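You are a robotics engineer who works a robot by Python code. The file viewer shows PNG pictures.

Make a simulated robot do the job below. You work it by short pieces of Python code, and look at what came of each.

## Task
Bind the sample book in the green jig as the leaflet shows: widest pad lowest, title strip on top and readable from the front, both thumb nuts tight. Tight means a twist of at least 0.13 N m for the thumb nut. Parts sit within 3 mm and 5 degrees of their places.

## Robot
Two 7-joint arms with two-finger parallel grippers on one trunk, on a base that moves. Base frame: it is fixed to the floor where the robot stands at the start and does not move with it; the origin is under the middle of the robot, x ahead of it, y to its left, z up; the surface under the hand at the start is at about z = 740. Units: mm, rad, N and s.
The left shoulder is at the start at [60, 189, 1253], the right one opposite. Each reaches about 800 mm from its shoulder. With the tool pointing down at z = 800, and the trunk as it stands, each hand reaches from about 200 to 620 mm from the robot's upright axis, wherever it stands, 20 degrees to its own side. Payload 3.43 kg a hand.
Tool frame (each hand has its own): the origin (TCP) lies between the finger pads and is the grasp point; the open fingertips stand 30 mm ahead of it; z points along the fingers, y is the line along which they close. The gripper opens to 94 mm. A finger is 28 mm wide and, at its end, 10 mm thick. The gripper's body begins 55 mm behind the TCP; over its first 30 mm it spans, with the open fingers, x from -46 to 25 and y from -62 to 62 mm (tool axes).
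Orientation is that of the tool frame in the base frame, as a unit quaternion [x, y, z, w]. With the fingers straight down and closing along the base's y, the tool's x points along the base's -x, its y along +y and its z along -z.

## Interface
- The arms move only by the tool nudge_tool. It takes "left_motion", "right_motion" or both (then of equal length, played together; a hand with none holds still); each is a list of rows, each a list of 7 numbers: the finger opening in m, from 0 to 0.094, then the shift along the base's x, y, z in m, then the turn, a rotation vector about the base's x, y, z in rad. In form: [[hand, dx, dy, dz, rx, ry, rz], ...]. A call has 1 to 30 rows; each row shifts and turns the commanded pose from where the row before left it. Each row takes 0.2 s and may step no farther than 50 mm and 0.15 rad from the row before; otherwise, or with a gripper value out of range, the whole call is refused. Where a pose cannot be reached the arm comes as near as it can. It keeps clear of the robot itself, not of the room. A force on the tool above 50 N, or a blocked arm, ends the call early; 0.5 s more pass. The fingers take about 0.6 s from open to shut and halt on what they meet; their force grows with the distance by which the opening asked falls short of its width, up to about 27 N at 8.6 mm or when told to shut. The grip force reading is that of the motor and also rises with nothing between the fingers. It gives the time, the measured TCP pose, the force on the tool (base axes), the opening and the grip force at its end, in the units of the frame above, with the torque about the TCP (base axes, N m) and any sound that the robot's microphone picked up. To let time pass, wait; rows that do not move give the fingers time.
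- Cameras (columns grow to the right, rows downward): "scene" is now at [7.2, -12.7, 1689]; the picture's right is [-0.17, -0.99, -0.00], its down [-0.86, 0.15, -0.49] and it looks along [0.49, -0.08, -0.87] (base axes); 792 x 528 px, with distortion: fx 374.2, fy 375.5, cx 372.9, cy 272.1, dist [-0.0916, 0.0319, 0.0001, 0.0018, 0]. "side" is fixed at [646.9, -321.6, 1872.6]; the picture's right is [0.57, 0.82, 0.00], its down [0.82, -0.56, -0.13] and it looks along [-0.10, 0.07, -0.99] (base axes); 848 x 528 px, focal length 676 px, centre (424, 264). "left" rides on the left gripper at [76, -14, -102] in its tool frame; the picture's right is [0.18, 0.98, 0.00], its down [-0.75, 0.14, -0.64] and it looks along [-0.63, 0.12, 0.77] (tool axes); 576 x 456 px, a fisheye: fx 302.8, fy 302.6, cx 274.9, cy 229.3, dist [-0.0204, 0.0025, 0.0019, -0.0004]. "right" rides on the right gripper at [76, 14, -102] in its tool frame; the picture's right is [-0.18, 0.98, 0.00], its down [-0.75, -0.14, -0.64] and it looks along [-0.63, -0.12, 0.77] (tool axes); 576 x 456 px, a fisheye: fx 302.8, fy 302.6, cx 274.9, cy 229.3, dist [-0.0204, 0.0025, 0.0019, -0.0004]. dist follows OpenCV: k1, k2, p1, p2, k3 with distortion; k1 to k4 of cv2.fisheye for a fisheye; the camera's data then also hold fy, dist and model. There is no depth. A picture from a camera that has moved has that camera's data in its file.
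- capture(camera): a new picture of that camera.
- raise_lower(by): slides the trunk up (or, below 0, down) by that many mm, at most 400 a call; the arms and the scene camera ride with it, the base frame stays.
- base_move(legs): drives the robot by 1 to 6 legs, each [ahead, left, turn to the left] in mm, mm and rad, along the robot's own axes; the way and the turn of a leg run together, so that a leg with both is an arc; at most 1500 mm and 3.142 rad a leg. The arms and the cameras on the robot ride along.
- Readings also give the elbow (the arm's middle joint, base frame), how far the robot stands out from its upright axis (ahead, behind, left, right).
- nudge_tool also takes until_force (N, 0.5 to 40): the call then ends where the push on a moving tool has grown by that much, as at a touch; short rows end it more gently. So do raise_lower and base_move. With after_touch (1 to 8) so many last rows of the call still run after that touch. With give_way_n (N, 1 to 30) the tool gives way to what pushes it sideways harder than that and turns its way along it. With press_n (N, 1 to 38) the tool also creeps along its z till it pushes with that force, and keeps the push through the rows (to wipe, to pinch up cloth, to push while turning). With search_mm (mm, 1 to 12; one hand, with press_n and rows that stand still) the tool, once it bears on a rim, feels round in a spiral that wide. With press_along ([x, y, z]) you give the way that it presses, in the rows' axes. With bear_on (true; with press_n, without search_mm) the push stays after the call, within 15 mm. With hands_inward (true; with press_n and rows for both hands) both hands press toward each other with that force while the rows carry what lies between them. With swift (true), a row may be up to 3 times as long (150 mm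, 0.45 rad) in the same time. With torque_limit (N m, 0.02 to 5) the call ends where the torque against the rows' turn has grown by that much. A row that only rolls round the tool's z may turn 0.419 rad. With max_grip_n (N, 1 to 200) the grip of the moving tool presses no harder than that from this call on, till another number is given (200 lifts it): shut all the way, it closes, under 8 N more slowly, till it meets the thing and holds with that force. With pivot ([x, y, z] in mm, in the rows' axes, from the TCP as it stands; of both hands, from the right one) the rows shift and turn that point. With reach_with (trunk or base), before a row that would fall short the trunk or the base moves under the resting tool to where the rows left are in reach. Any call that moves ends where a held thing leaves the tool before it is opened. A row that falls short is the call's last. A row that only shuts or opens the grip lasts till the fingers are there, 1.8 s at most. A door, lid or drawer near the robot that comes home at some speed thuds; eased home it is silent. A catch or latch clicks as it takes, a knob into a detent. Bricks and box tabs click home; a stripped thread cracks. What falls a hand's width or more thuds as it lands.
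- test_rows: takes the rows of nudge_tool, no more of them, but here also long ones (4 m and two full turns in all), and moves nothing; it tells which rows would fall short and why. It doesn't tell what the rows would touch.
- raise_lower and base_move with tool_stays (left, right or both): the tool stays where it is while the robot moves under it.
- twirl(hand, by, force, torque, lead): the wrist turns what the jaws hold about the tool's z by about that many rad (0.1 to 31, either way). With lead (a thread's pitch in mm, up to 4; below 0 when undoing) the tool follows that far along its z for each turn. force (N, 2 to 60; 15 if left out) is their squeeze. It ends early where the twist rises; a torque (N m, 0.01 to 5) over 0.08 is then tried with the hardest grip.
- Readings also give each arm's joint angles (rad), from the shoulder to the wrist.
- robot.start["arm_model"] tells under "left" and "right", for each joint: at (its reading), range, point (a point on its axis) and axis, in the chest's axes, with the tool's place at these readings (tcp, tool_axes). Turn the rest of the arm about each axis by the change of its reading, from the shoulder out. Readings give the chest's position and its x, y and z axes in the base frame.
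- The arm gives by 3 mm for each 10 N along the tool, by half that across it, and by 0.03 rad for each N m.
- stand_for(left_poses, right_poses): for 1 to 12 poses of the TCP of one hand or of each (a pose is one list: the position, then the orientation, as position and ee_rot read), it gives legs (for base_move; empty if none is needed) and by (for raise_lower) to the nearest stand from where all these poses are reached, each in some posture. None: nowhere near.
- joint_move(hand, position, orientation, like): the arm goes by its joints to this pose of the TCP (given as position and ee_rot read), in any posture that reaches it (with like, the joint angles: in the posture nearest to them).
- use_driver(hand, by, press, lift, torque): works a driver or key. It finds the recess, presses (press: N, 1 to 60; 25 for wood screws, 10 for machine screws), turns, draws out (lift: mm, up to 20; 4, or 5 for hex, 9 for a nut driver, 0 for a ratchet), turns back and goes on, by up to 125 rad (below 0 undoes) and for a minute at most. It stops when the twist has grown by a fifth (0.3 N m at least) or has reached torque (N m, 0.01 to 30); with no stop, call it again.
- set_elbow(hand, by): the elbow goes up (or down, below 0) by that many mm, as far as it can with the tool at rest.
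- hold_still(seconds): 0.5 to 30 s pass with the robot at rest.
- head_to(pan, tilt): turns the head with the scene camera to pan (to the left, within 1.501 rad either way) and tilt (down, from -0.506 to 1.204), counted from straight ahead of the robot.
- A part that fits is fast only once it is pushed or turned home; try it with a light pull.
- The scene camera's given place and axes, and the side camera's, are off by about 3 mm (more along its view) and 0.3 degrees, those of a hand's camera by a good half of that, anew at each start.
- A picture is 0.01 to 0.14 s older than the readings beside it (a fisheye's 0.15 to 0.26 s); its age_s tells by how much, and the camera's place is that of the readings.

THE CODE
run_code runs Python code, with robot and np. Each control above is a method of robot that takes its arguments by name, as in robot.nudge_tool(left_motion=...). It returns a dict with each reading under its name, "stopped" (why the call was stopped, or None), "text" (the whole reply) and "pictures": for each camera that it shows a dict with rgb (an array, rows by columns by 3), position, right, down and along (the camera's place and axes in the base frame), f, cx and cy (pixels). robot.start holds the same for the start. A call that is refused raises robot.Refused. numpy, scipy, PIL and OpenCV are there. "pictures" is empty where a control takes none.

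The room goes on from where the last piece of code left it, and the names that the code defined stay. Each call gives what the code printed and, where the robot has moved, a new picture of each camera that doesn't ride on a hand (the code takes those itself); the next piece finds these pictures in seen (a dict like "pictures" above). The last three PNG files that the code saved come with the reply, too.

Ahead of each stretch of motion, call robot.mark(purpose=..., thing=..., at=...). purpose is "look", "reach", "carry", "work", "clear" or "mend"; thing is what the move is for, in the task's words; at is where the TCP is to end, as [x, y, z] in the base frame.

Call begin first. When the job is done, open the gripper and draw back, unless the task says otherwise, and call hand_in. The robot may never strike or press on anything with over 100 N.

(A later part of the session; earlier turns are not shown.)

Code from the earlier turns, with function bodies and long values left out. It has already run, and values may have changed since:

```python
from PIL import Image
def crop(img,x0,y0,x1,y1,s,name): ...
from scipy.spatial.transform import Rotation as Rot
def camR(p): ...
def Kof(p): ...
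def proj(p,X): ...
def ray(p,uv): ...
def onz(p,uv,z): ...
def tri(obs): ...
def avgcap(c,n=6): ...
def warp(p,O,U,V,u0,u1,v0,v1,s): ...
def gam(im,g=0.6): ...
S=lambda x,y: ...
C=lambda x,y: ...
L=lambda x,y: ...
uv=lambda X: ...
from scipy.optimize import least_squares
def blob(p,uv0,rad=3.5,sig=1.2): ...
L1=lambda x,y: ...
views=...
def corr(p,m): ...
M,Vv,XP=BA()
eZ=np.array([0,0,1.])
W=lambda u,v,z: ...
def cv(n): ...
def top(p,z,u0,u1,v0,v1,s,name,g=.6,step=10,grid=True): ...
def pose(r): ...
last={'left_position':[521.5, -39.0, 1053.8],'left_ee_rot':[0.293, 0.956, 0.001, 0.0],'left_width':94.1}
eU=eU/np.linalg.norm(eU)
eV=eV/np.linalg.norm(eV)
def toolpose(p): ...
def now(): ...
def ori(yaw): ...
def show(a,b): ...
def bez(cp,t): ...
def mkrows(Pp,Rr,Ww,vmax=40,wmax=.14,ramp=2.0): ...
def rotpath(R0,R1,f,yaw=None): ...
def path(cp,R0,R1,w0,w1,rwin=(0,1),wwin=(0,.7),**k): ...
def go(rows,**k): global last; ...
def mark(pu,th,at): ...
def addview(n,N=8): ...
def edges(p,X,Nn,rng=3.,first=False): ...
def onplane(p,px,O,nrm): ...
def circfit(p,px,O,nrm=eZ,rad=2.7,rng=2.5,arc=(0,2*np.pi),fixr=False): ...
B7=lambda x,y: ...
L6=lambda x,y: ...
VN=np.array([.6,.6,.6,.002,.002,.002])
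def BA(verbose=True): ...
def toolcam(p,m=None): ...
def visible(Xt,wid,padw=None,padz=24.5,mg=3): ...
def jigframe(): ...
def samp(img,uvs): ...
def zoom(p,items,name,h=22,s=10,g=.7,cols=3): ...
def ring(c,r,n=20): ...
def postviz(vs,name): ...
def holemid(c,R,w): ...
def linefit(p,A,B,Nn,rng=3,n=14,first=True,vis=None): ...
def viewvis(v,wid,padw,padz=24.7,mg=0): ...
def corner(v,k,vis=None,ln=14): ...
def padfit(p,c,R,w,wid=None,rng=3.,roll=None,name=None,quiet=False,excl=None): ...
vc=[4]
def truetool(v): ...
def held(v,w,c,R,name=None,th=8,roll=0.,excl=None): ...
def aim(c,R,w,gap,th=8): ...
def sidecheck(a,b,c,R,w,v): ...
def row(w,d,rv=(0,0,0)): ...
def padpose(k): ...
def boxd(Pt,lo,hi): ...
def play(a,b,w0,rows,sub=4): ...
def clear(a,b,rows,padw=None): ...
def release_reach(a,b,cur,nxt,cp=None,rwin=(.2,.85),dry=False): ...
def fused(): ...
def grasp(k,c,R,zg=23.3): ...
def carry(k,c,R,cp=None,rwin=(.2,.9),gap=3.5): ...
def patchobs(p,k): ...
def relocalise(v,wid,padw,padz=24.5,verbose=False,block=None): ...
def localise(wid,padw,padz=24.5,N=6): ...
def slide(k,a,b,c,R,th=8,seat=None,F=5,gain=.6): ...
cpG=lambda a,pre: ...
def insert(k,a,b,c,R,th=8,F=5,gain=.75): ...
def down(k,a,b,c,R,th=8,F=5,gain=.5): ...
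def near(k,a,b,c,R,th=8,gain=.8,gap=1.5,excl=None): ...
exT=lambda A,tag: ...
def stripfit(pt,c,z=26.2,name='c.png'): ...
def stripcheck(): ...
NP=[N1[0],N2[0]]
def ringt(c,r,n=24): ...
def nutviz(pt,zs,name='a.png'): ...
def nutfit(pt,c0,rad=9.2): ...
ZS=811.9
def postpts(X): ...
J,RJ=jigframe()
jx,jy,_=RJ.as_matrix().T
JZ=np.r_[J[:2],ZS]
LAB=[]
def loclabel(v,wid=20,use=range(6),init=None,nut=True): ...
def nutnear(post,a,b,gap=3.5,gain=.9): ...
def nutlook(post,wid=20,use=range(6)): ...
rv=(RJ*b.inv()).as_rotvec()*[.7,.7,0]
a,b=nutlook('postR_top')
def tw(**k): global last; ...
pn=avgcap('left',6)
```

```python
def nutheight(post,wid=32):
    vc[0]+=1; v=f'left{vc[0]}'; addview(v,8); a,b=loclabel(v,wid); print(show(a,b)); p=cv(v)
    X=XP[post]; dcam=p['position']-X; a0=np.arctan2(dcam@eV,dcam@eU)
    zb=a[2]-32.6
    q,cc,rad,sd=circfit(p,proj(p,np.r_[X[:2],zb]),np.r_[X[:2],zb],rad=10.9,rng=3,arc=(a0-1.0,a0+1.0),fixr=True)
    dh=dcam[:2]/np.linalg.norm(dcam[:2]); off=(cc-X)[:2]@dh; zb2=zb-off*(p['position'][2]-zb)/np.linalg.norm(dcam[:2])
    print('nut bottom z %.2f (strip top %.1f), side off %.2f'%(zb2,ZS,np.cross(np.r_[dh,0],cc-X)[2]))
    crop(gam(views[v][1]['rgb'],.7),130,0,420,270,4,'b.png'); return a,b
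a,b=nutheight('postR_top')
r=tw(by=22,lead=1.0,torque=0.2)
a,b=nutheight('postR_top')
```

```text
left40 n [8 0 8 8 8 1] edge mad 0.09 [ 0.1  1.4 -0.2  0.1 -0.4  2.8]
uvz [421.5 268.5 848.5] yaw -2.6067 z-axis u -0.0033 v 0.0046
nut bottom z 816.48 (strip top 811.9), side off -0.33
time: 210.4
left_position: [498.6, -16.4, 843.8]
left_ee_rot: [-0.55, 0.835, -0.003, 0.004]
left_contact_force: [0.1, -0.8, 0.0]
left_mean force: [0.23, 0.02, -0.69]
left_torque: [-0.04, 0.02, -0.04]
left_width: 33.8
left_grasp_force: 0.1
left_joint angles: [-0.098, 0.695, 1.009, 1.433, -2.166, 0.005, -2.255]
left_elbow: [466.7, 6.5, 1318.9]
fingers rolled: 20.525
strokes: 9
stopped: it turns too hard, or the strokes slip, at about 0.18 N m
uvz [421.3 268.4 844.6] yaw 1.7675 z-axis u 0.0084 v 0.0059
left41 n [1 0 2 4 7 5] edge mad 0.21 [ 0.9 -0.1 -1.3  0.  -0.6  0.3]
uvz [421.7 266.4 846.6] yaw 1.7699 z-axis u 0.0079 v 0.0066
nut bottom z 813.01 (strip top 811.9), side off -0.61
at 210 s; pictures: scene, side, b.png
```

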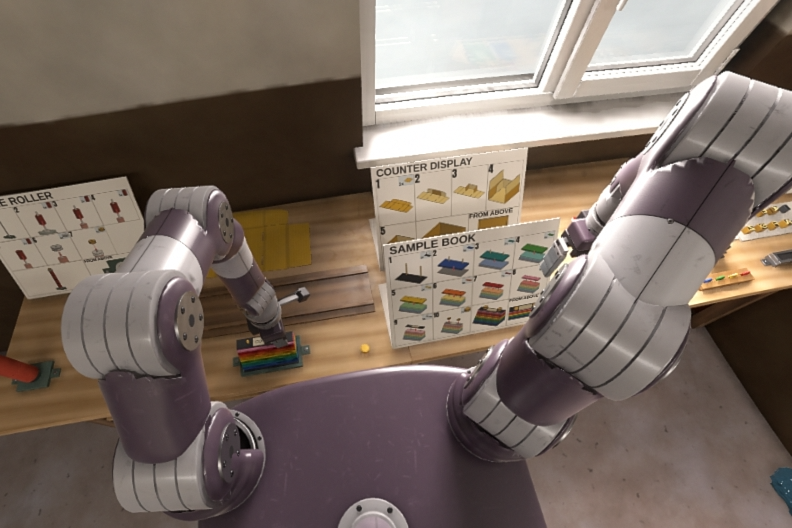

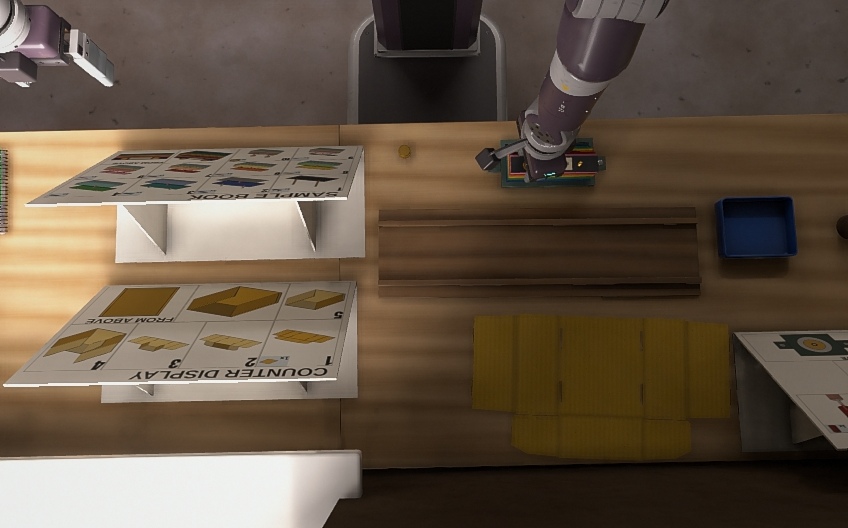

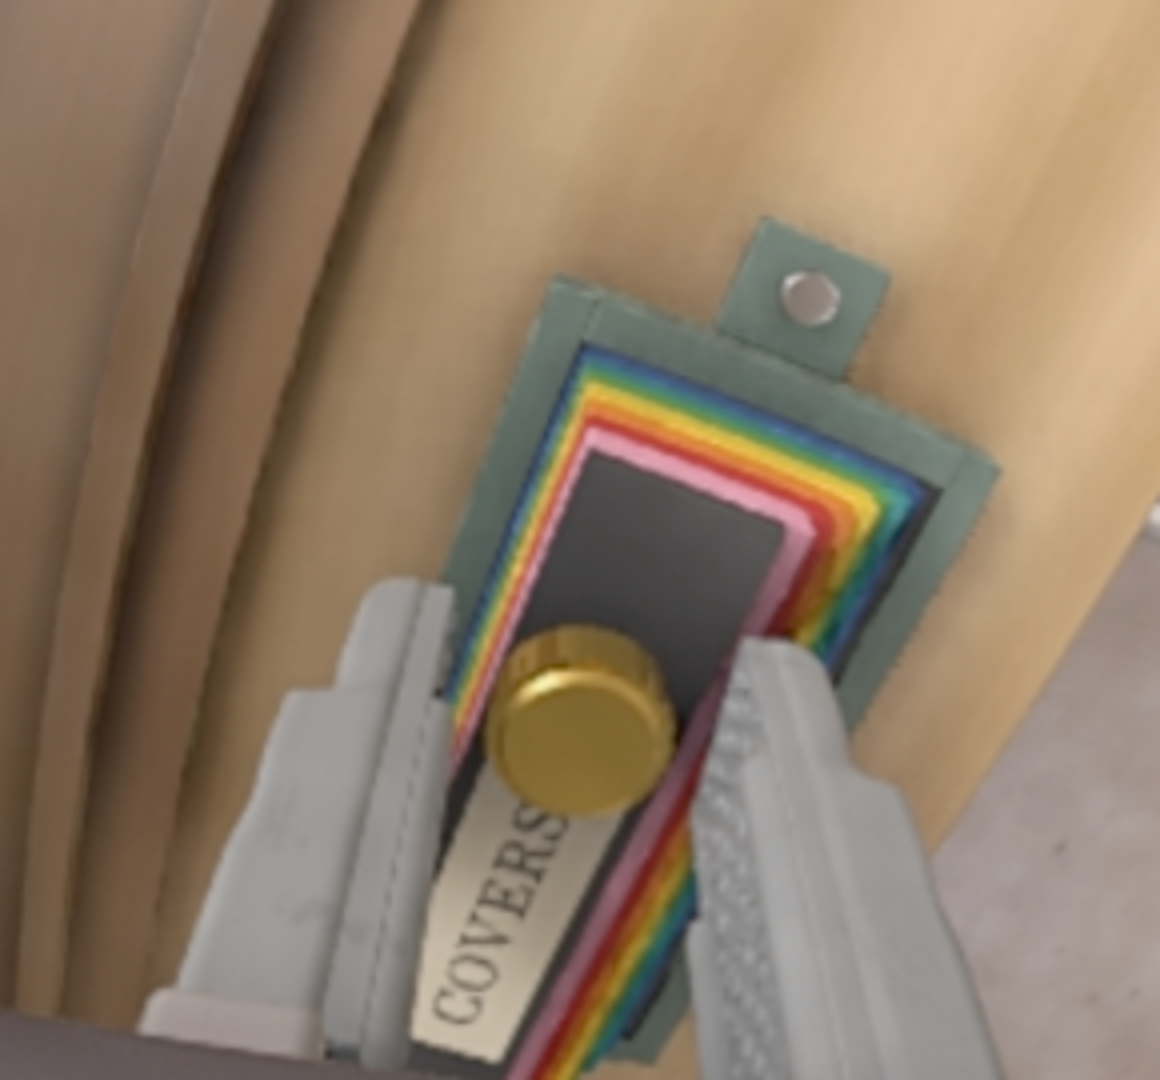

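```python
r=go([row(0,[0,0,0])],max_grip_n=200); T0=r['left_torque'][2]
zt=b.apply([0,0,1])
r=go([row(0,[0,0,0],zt*.01)]*6,torque_limit=0.26)
Ts=[r['left_torque'][2]]
for i in range(3):
    h=robot.hold_still(seconds=.5); Ts.append(h['left_torque'][2])
print(T0,Ts,np.mean(Ts)); print([l for l in h['text'].split('\n') if l.startswith('left')])
```

```text
t 211.0 n 1 stop None | uvz [421.8 267.3 845.1] yaw 1.7698 z-axis u 0.0072 v 0.0062 | read [420.1 268.5 843.3] F [0.1, 0.4, 0.3] T [-0.01, 0.01, 0.0] w 20.4 g 26.9
   >> left joints allow a turn about the tool's z of: [1.396, -6.283]
t 213.1 n 6 stop None | uvz [422.2 266.5 843.7] yaw 1.7228 z-axis u 0.0037 v 0.0075 | read [421.1 267.3 842.9] F [-1.9, -0.5, 2.2] T [-0.03, 0.01, 0.24] w 20.4 g 27.0
   >> left joints allow a turn about the tool's z of: [1.396, -6.283]
0.0 [0.24, 0.11, 0.12, 0.12] 0.1475
['left_position: [498.5, -18.1, 842.9]', 'left_ee_rot: [-0.529, 0.849, -0.001, 0.004]', 'left_contact_force: [-1.5, -0.2, 0.9]', 'left_mean force: [-1.53, -0.21, 2.14]', 'left_torque: [-0.07, 0.03, 0.12]', 'left_width: 20.4', 'left_grasp_force: 26.9', 'left_joint angles: [-0.101, 0.71, 0.988, 1.443, -2.19, 0.007, -2.281]', 'left_elbow: [472.2, 6.4, 1320.3]']
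at 215 s; pictures: scene, side
```

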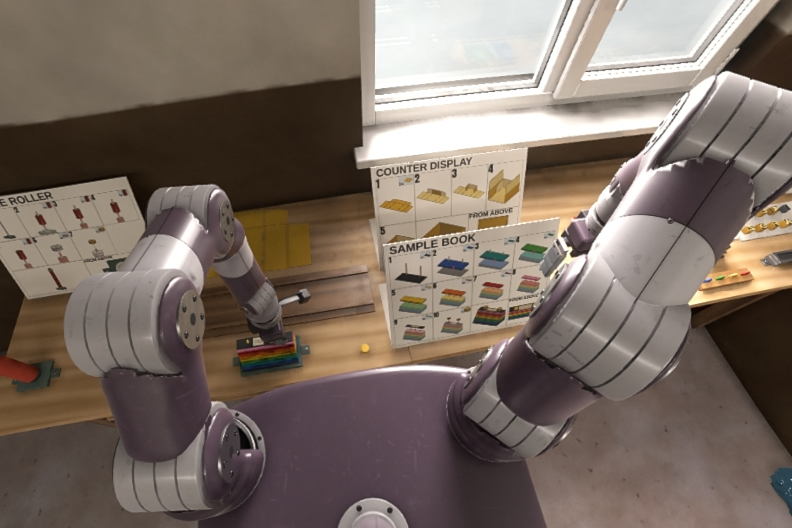

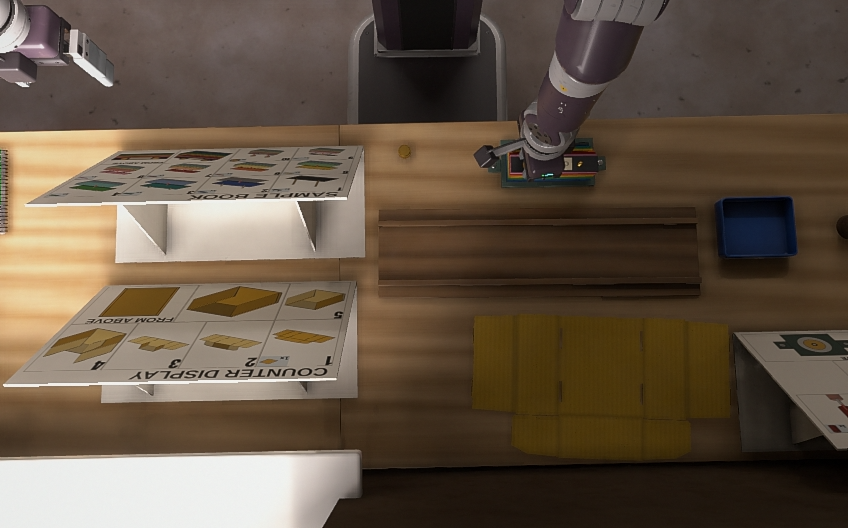

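```python
def rotpath(R0,R1,f,yaw=None):
    if yaw is None:
        T0,T1=R0.as_matrix(),R1.as_matrix(); g=lambda T:np.arctan2(-T[:,0]@eV,-T[:,0]@eU); yaw=(g(T1)-g(T0)+np.pi)%(2*np.pi)-np.pi
    rest=((Rot.from_rotvec([0,0,yaw])*R0).inv()*R1).as_rotvec()
    return Rot.from_rotvec(f[:,None]*[0,0,yaw])*R0*Rot.from_rotvec(f[:,None]*rest)
a,b=fused(); R2=ori(-3.1); pre=np.r_[NP[1][:2],795]
rows=path([a,np.r_[a[:2],895],W(400,150,875),pre+eZ*60,pre],b,R2,32,32,rwin=(.12,.8),vmax=32)+[row(32,[0,0,0])]
print(clear(a,b,rows),robot.test_rows(left_motion=rows)['text'],np.sum([x[6] for x in rows]))
print([ (round(x@eV),round(x[2]-30)) for x,_,_ in play(a,b,0,rows,1)])
mark('clear','first thumb nut',a+eZ*30); go([row(32,[0,0,0])])
mark('reach','second thumb nut',np.r_[NP[1][:2],773.6]); r=go(rows); print(r['left_joint angles'])
pn=avgcap('left',8); pt=toolcam(pn); a,b=fused(); cn=b.inv().apply(np.r_[NP[1][:2],753]-a); print(cn); cn=nutfit(pt,cn); cn=nutfit(pt,cn)
nutviz(pt,[cn[2],cn[2]+12.2])
Image.fromarray(gam(pn['rgb'],.7)).resize((1152,912),Image.BICUBIC).save('b.png')
```

```text
clearance hand-posts 12.3  leaflet 23.5  load-posts 999.0
12.314263733019011 every row is in reach 1.4611181359364651
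[(266, 821), (255, 834), (243, 840), (229, 843), (212, 844), (194, 843), (175, 841), (156, 837), (137, 832), (120, 826), (104, 818), (91, 810), (75, 794), (67, 773), (66, 765), (66, 765)]
t 215.3 n 1 stop None | uvz [421.2 266.1 843.7] yaw 1.7076 z-axis u 0.0021 v 0.0080 | read [421.4 267.4 842.6] F [0.3, 0.3, -0.8] T [0.03, -0.06, 0.02] w 31.6 g 0.0
   >> left joints allow a turn about the tool's z of: [1.396, -6.283]
t 218.7 n 16 stop None | uvz [382.2  67.4 795.9] yaw -3.1090 z-axis u -0.0013 v 0.0006 | read [381.   66.6 794.2] F [-0.1, 0.3, -0.3] T [0.02, 0.02, 0.0] w 31.6 g 0.0
   >> left joints allow a turn about the tool's z of: [3.491, -6.283]
[-0.744, 1.173, 0.454, 1.513, -1.138, 0.0, -1.234]
[-1.40915556  0.83839721 42.04245782]
nut top [-1.18  1.8  42.04] 9.58 0.36
nut top [-1.29  2.33 42.04] 9.46 0.39
at 219 s; pictures: scene, side, a.png, b.png
```

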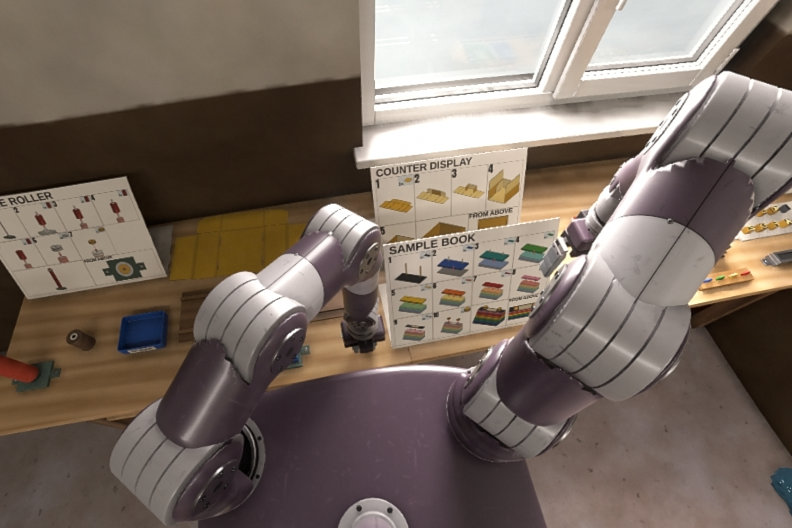

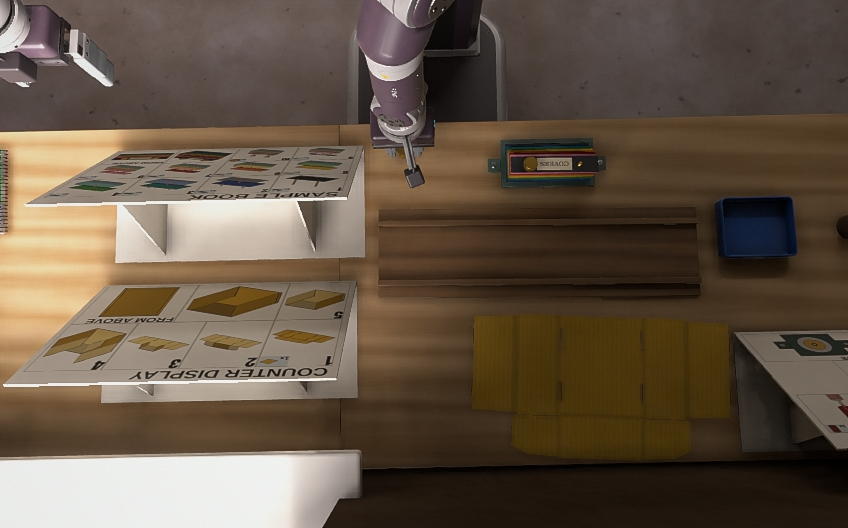

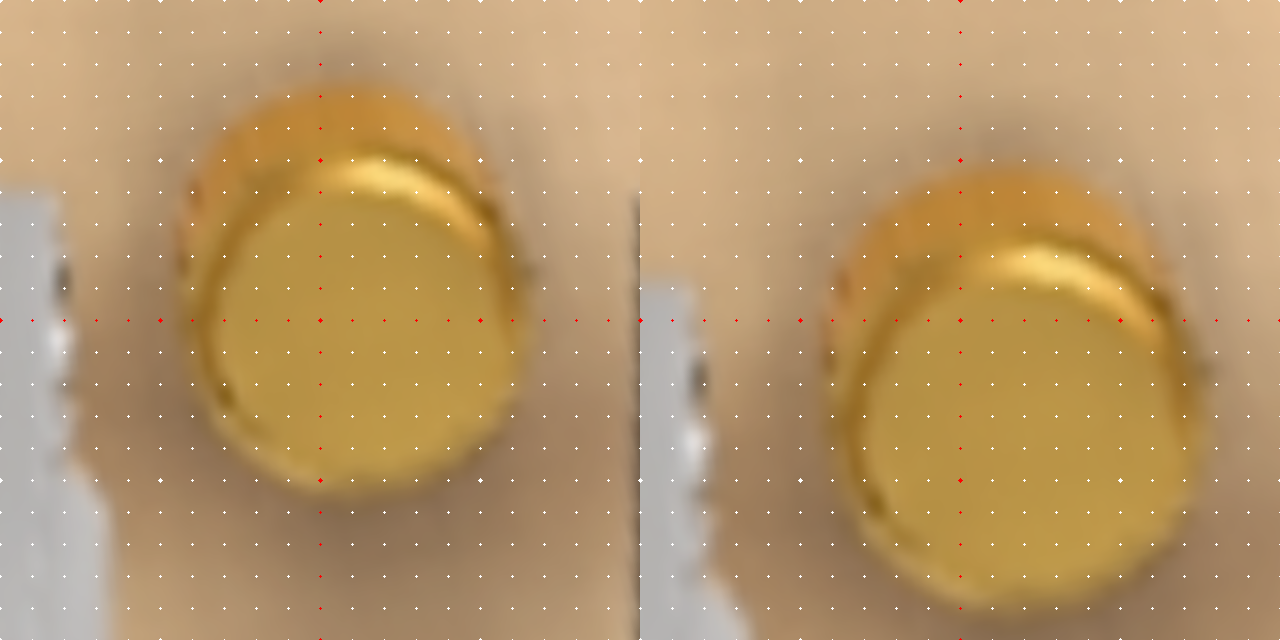

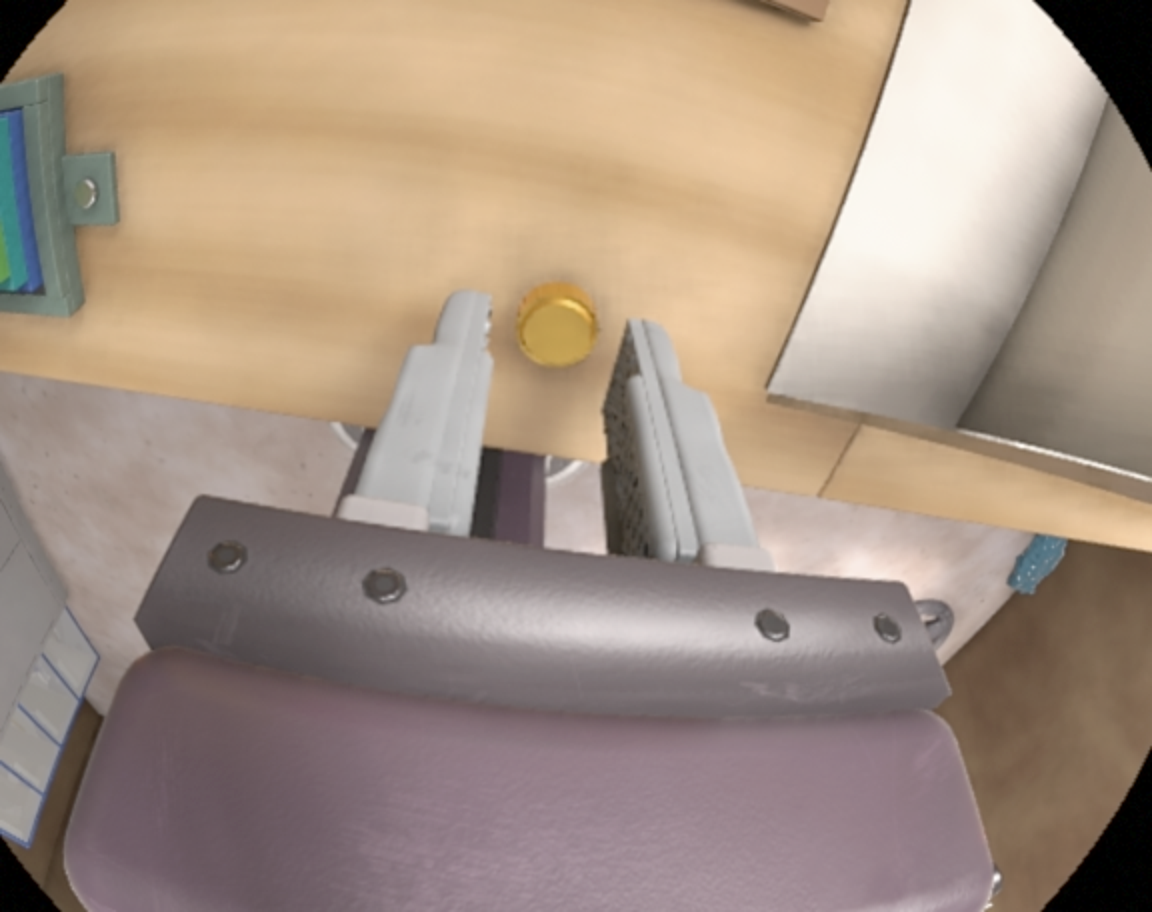

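```python
tg=a+b.apply([-1.0,1.6,21.6])
r=go(path([a,tg],b,b,32,32,vmax=9,ramp=1.2))
r=go([row(0,[0,0,0])])
pn=avgcap('left',10); pt=toolcam(pn); c1=nutfit(pt,[0,.45,20.4]); a,b=fused(); print(b.inv().apply(np.r_[NP[1][:2],753]-a))
def arcx(pt,z=32.6): return circfit(pt,proj(pt,np.array([0,.45,z])),np.array([0,0,z]),rad=10.9,rng=3,arc=(.602-.9,.602+.9),fixr=True)[1]
print(arcx(pt),'first nut was',arcx(toolcam(views['left38'][1])))
nutviz(pt,[20.4,32.6])
```

```text
t 219.7 n 4 stop None | uvz [379.5  65.9 774. ] yaw -3.1123 z-axis u -0.0028 v 0.0015 | read [380.2  63.7 773.3] F [-0.2, -0.2, -0.9] T [0.01, 0.0, 0.02] w 31.6 g 0.1
   >> left joints allow a turn about the tool's z of: [3.491, -6.283]
t 220.3 n 1 stop None | uvz [379.7  66.  774.2] yaw -3.1122 z-axis u -0.0037 v 0.0023 | read [380.4  63.8 773.5] F [-0.5, 0.8, 0.2] T [0.0, 0.0, 0.0] w 20.8 g 27.0
   >> left joints allow a turn about the tool's z of: [3.491, -6.283]
nut top [-0.48  0.36 20.4 ] 9.41 0.24
[ 0.23460079 -1.19156202 20.87307203]
[-0.57874871  0.53084617 32.6       ] first nut was [-0.66821716  0.58420426 32.6       ]
at 220 s; pictures: scene, side, a.png
```

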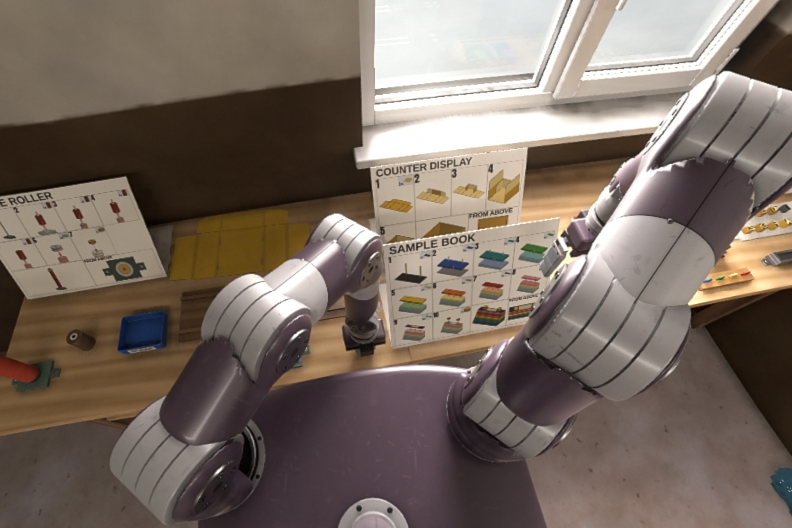

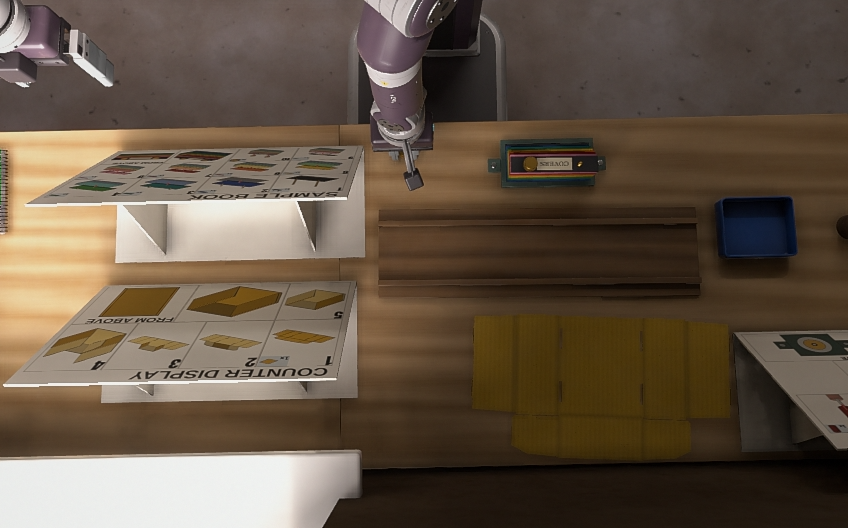

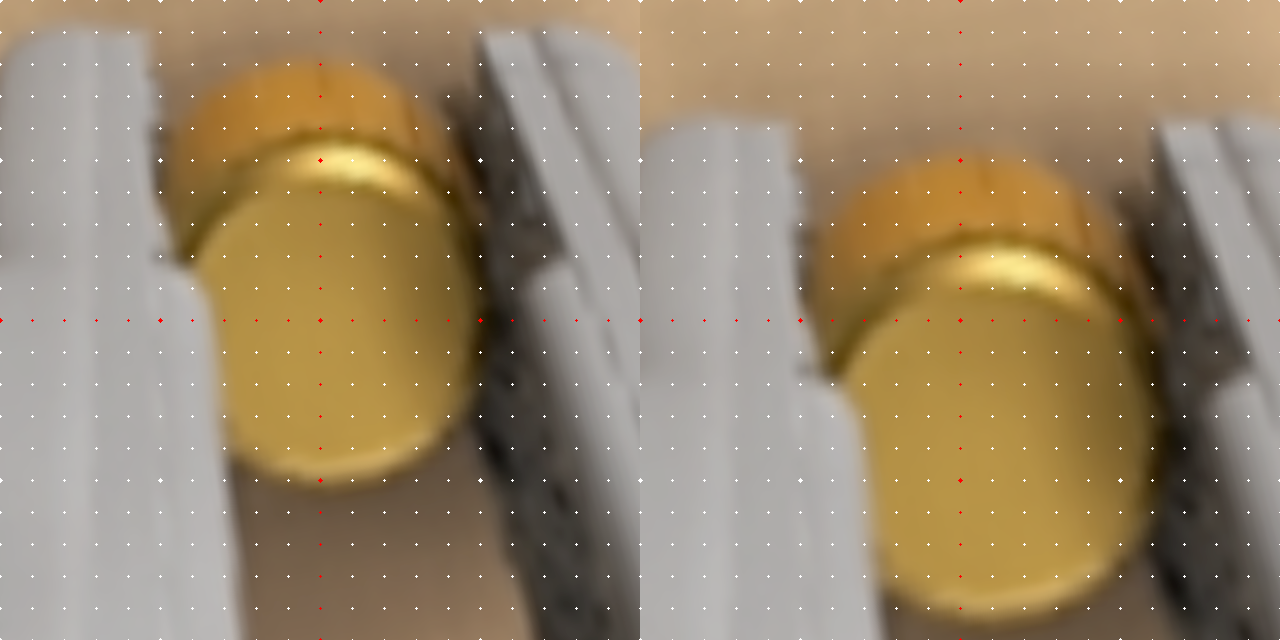

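```python
cN=np.array([-.15,.45,32.7])
a,b=fused(); tg=XP['postL_top']+eZ*20-RJ.apply(cN)
rows=path([a,np.r_[a[:2],860],np.r_[(.65*a+.35*tg)[:2],895],np.r_[tg[:2],895],tg],b,RJ,0,0,rwin=(.22,.88),vmax=34,ramp=2.5)+[row(0,[0,0,0])]*2
print(clear(a,b,rows),robot.test_rows(left_motion=rows)['text'],[ (round(x@eV),round(x[2]-33)) for x,_,_ in play(a,b,0,rows,1)])
mark('carry','second thumb nut',tg-eZ*26); r=go(rows); print(r['left_joint angles'])
v=localise(21,None,N=8); a,b=truetool(v); print(show(a,b)); print('nut-post',uv(a+b.apply(cN)-XP['postL_top']))
zoom(cv(v),[(np.r_[XP[k][:2],816],postpts(XP[k])) for k in('postL_top',)],'a.png',h=20,s=14,cols=1)
crop(gam(views[v][1]['rgb'],.7),66,0,566,300,3,'b.png')
```

```text
clearance hand-posts 21.2  leaflet 16.4  load-posts 999.0
16.38060100714169 every row is in reach [(65, 747), (69, 766), (83, 793), (101, 809), (118, 820), (137, 829), (158, 836), (181, 842), (204, 847), (229, 850), (253, 852), (276, 853), (297, 853), (316, 852), (331, 850), (344, 846), (348, 841), (348, 841), (348, 841)]
t 224.2 n 19 stop None | uvz [418.5 348.5 875.9] yaw -1.5444 z-axis u 0.0040 v 0.0025 | read [417.3 347.3 873.5] F [0.3, 0.3, -0.5] T [-0.02, 0.0, 0.0] w 20.8 g 26.5
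   >> left joints allow a turn about the tool's z of: [4.014, -4.712]
[0.176, 0.641, 0.904, 1.59, -0.822, 0.003, -0.904]
left42 {'jo_fl': 0.9, 'jo_bl': 0.7, 'tab_b': 0.9, 'cb2': 0.0, 'slot1': 0.2, 'slot2': 0.1, 'cb3': 0.1, 'ji_fl': 0.7} [-0.6 -0.3  1.   0.2  0.3  0.2]
uvz [417.8 347.8 874.7] yaw -1.5442 z-axis u 0.0031 v 0.0018
nut-post [-1.3 -0.3 20.7]
at 224 s; pictures: scene, side, a.png, b.png
```

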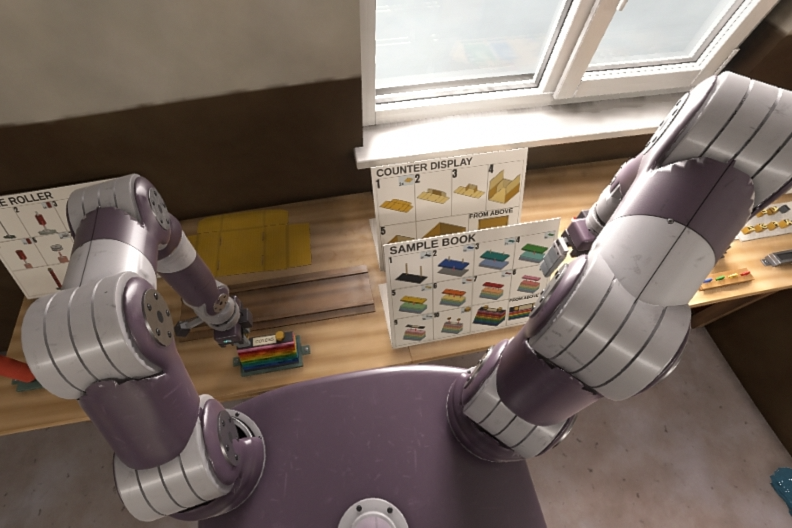

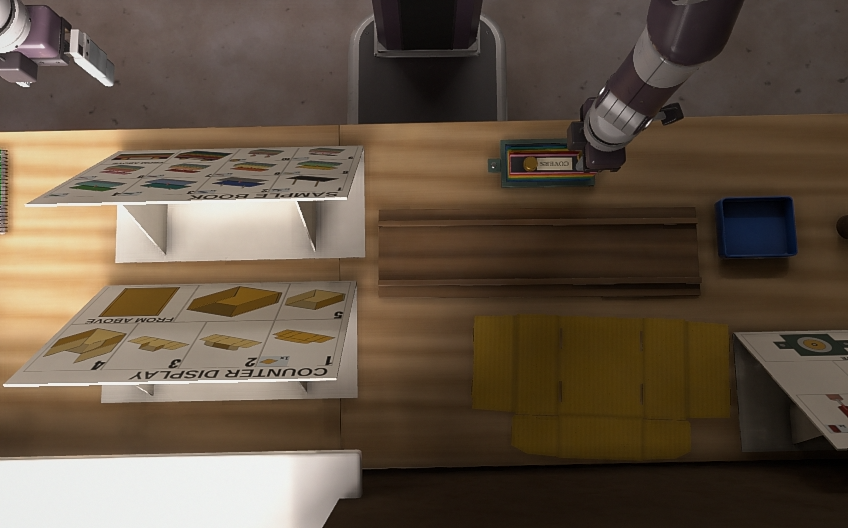

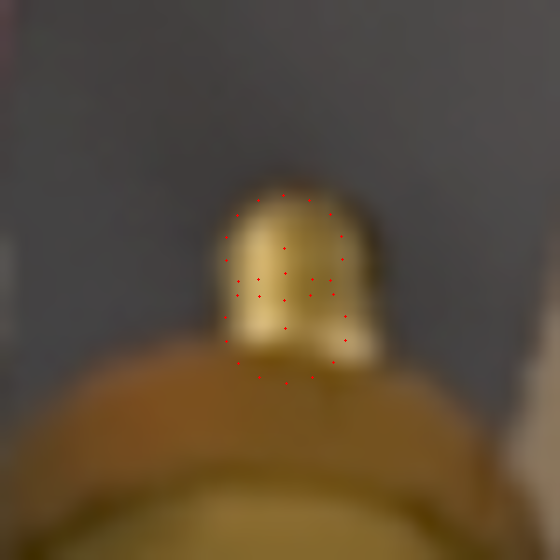

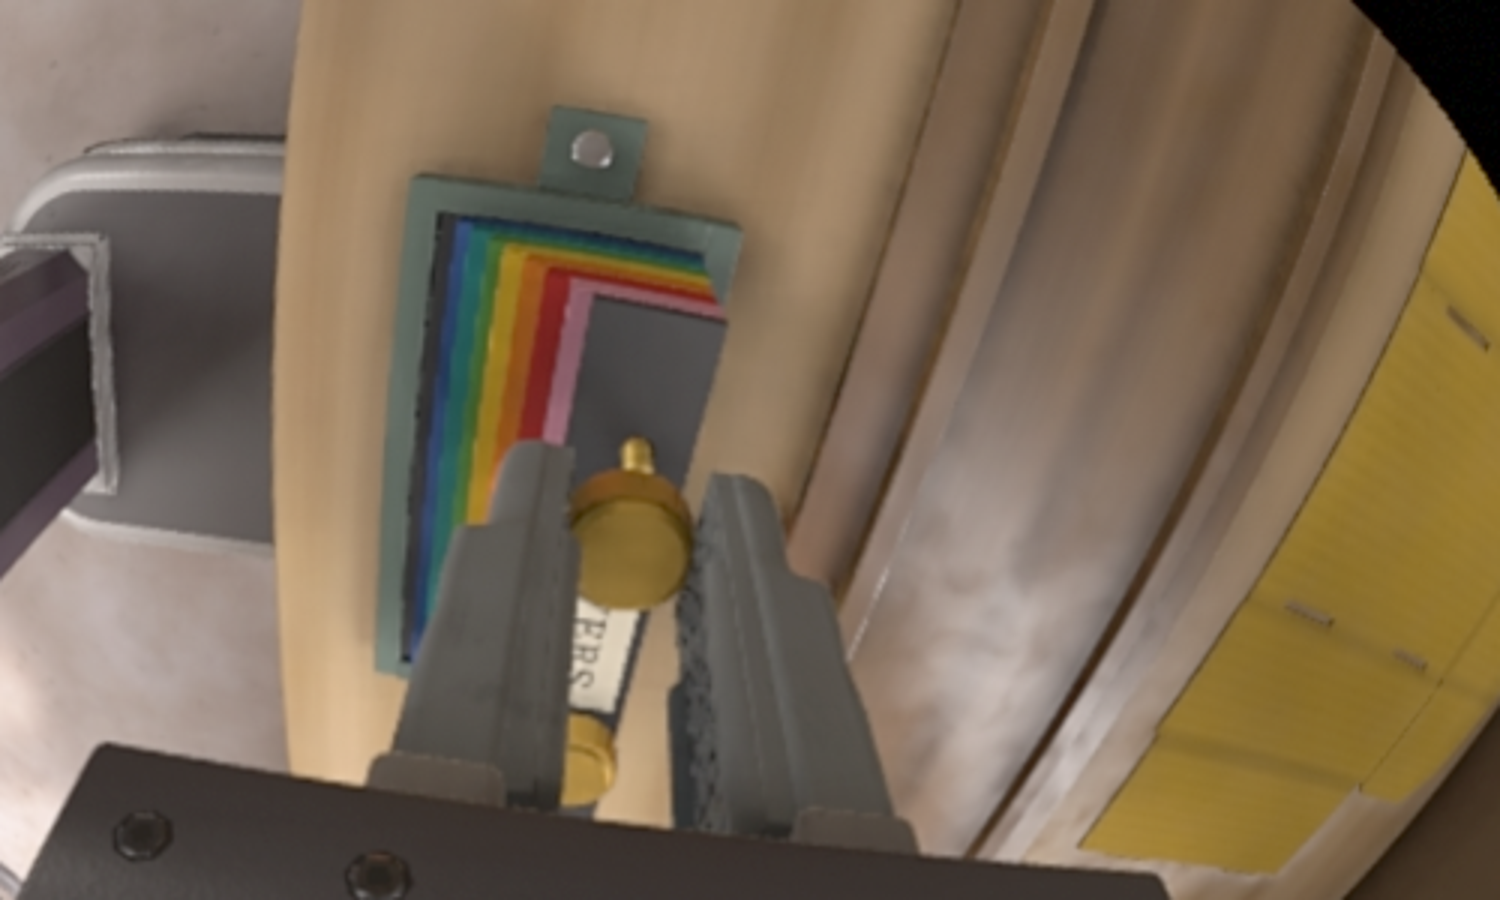

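```python
XP['pL']=XP['postL_top']+W(.5,-.15,0)
pv=cv(v); LAB=LAB[:6]
for A_,B_,n_ in[(JZ+jx*70-jy*12,JZ+jx*70+jy*9,jx),(JZ+jx*67+jy*11.3,JZ+jx*48+jy*11.3,jy),(JZ+jx*67-jy*14.7,JZ+jx*52-jy*14.7,-jy),(JZ-jx*28.3+jy*0,JZ-jx*28.3+jy*7,-jx)]:
    d=linefit(pv,A_,B_,n_,rng=3,first=False); LAB.append((A_+d*n_,B_+d*n_,n_)); print(round(d,2),end=' ')
d=XP['pL']+eZ*4.5-RJ.apply(cN)-a; rv=(RJ*b.inv()).as_rotvec()*[.5,.5,0]
r=go([row(0,d*[.4,.4,.2],rv*.5),row(0,d*[.45,.45,.37],rv*.5),row(0,d*[.15,.15,.3]),row(0,d*[0,0,.13])])
def loc2():
    vc[0]+=1; v=f'left{vc[0]}'; addview(v,6); sc=VN*[2,2,2,1.3,1.3,2]; t=np.linspace(0,1,8)[:,None]; use=range(6,10)
    X=np.vstack([LAB[i][0]+(LAB[i][1]-LAB[i][0])*t for i in use]); Nn=np.vstack([np.tile(LAB[i][2],(8,1)) for i in use])
    for it in range(3):
        q,n,sg=edges(cv(v),np.stack([X,np.cross(Nn,eZ)],1),Nn,[5,3,2][it]); m=viewvis(v,21,None,mg=1)(X)&(sg>.4*np.median(sg))
        s=least_squares(lambda x:np.r_[x,((proj(corr(views[v][1],M['left']+x*sc),X[m])-q[m])*n[m]).sum(1)/.5],np.zeros(6),loss='soft_l1',f_scale=2); Vv[v]=s.x*sc
    a,b=truetool(v); e=np.array([(a+b.apply(cN)-XP['pL'])@e for e in(eU,eV,eZ)])
    print(v,m.reshape(-1,8).sum(1),np.median(np.abs(s.fun[6:])*.5).round(2),s.x.round(1),show(a,b),'nut-post',e.round(2))
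    crop(gam(views[v][1]['rgb'],.7),150,0,400,280,4,'b.png'); return a,b,e
a,b,e=loc2()
if np.hypot(e[0],e[1])<1.6:
    r=go([row(0,W(-e[0]*.8,-e[1]*.8,-1.2))]+[row(0,-1.1*eZ)]*11,until_force=4)
    a,b,e=loc2()
```

```text
0.38 0.93 -1.02 0.09 t 225.3 n 4 stop None | uvz [420.7 350.1 858.4] yaw -1.5462 z-axis u 0.0030 v 0.0043 | read [419.3 349.5 857.1] F [0.2, 0.4, -0.2] T [-0.01, -0.04, 0.01] w 20.8 g 27.5
   >> left joints allow a turn about the tool's z of: [4.014, -6.283]
left43 [8 8 8 8] 0.17 [-0.2  2.  -0.3  0.4 -0.2  0.8] uvz [420.8 348.4 860.3] yaw -1.5435 z-axis u 0.0018 v 0.0030 nut-post [1.14 0.45 6.23]
t 228.3 n 12 stop stopped in row 12 (left hand): the force on the tool changed by as much as was asked; the commanded pose now lies on the row's line, as far along as the tool got | uvz [421.4 349.  848.1] yaw -1.5442 z-axis u 0.0045 v 0.0028 | read [419.6 347.2 847.6] F [-1.0, 1.7, -1.0] T [0.01, -0.06, 0.03] w 20.7 g 26.9
   >> left joints allow a turn about the tool's z of: [4.014, -6.283]
   >> stopped in row 12 (left hand): the force on the tool changed by as much as was asked; the commanded pose now lies on the row's line, as far along as the tool got
left44 [8 6 8 8] 0.08 [-1.2  0.9  0.4  0.1  0.2  0.4] uvz [420.2 347.6 848.4] yaw -1.5435 z-axis u 0.0032 v 0.0022 nut-post [ 0.55 -0.44 -5.68]
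at 228 s; pictures: scene, side, b.png
```

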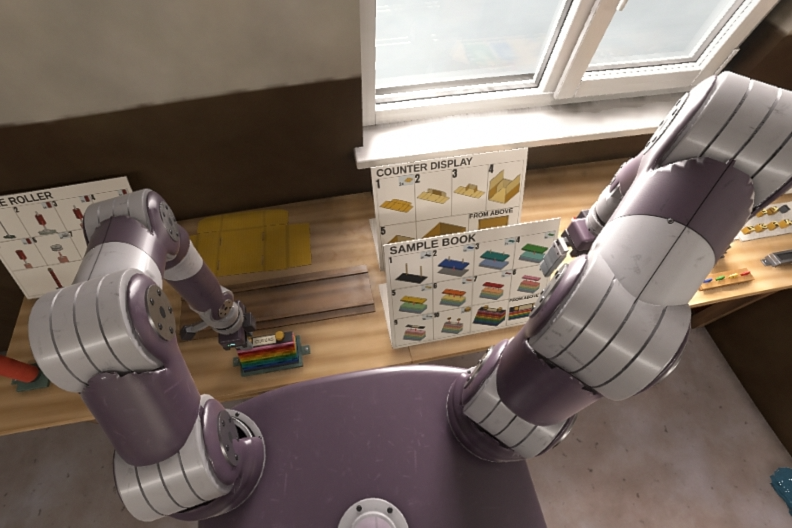

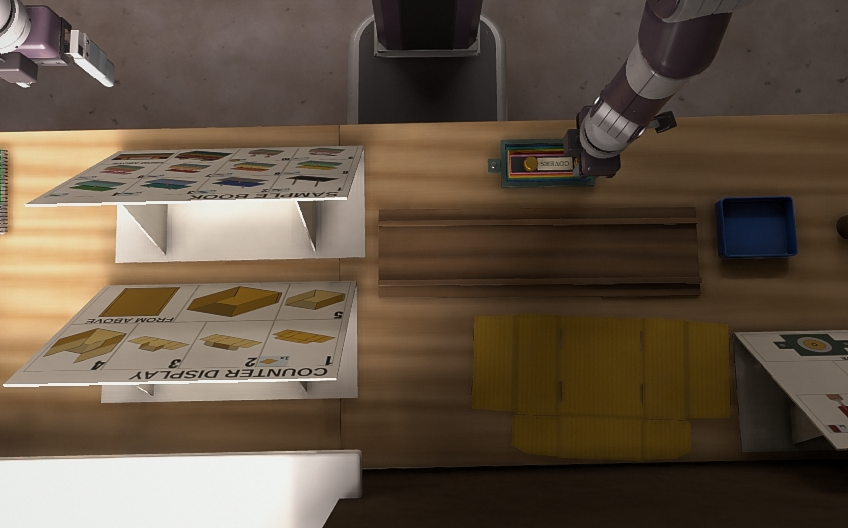

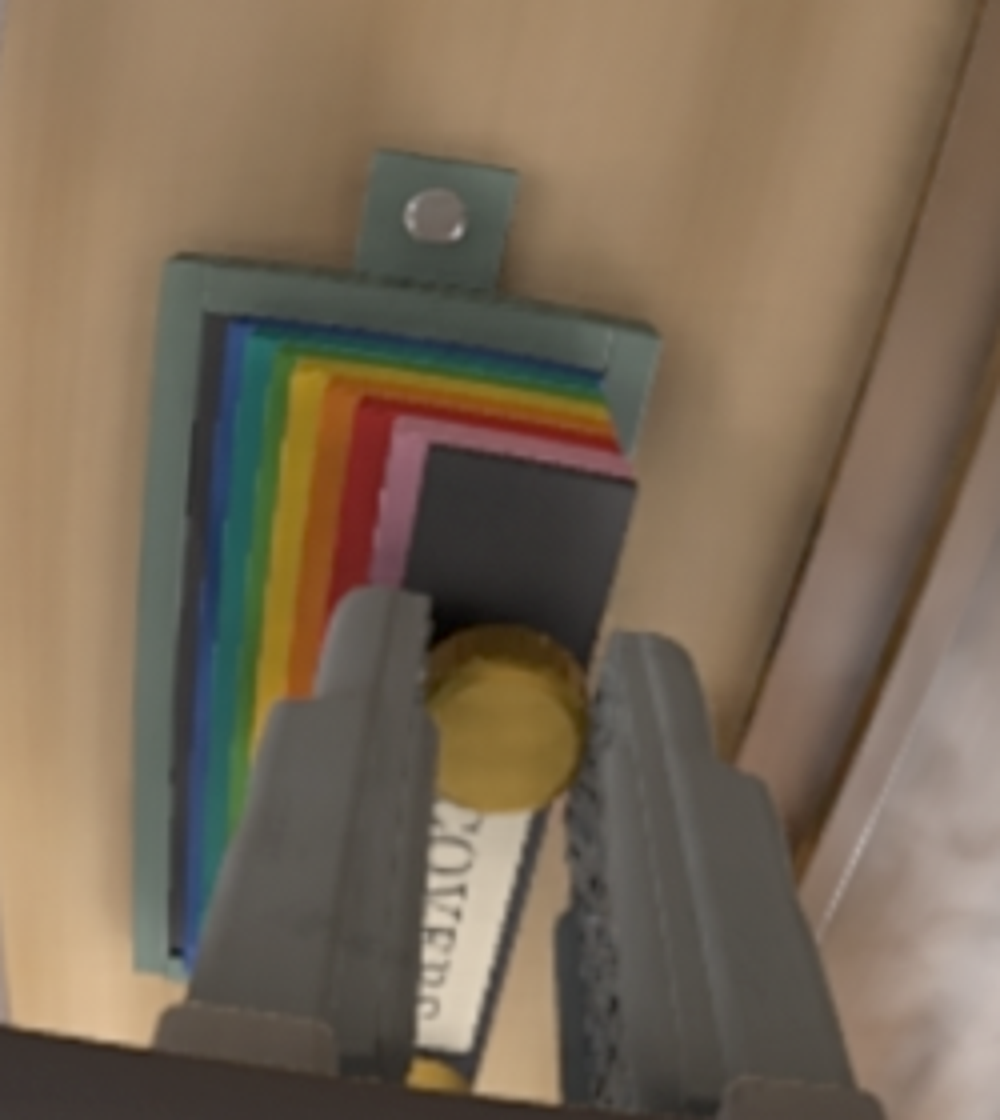

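```python
mark('work','second thumb nut',a-eZ*4.2)
r=tw(by=31,lead=1.0,torque=0.22)
pn=avgcap('left',8); nutviz(toolcam(pn),[20.4,32.6])
Image.fromarray(gam(pn['rgb'],.7)).resize((1152,912),Image.BICUBIC).save('b.png')
```

```text
time: 290.0
left_position: [543.2, 48.8, 845.2]
left_ee_rot: [0.855, -0.519, -0.004, -0.007]
left_contact_force: [0.0, 0.5, 0.4]
left_mean force: [-0.36, 0.15, -0.05]
left_torque: [-0.01, 0.02, 0.02]
left_width: 33.4
left_grasp_force: 0.1
left_joint angles: [0.162, 0.756, 0.892, 1.504, -1.901, 0.016, -1.897]
left_elbow: [513.9, 56.8, 1320.5]
fingers rolled: 25.953
strokes: 11
stopped: it turns too hard, or the strokes slip, at about 0.18 N m
uvz [421.3 347.5 845.9] yaw 2.6525 z-axis u -0.0090 v 0.0144
at 290 s; pictures: scene, side, a.png, b.png
```

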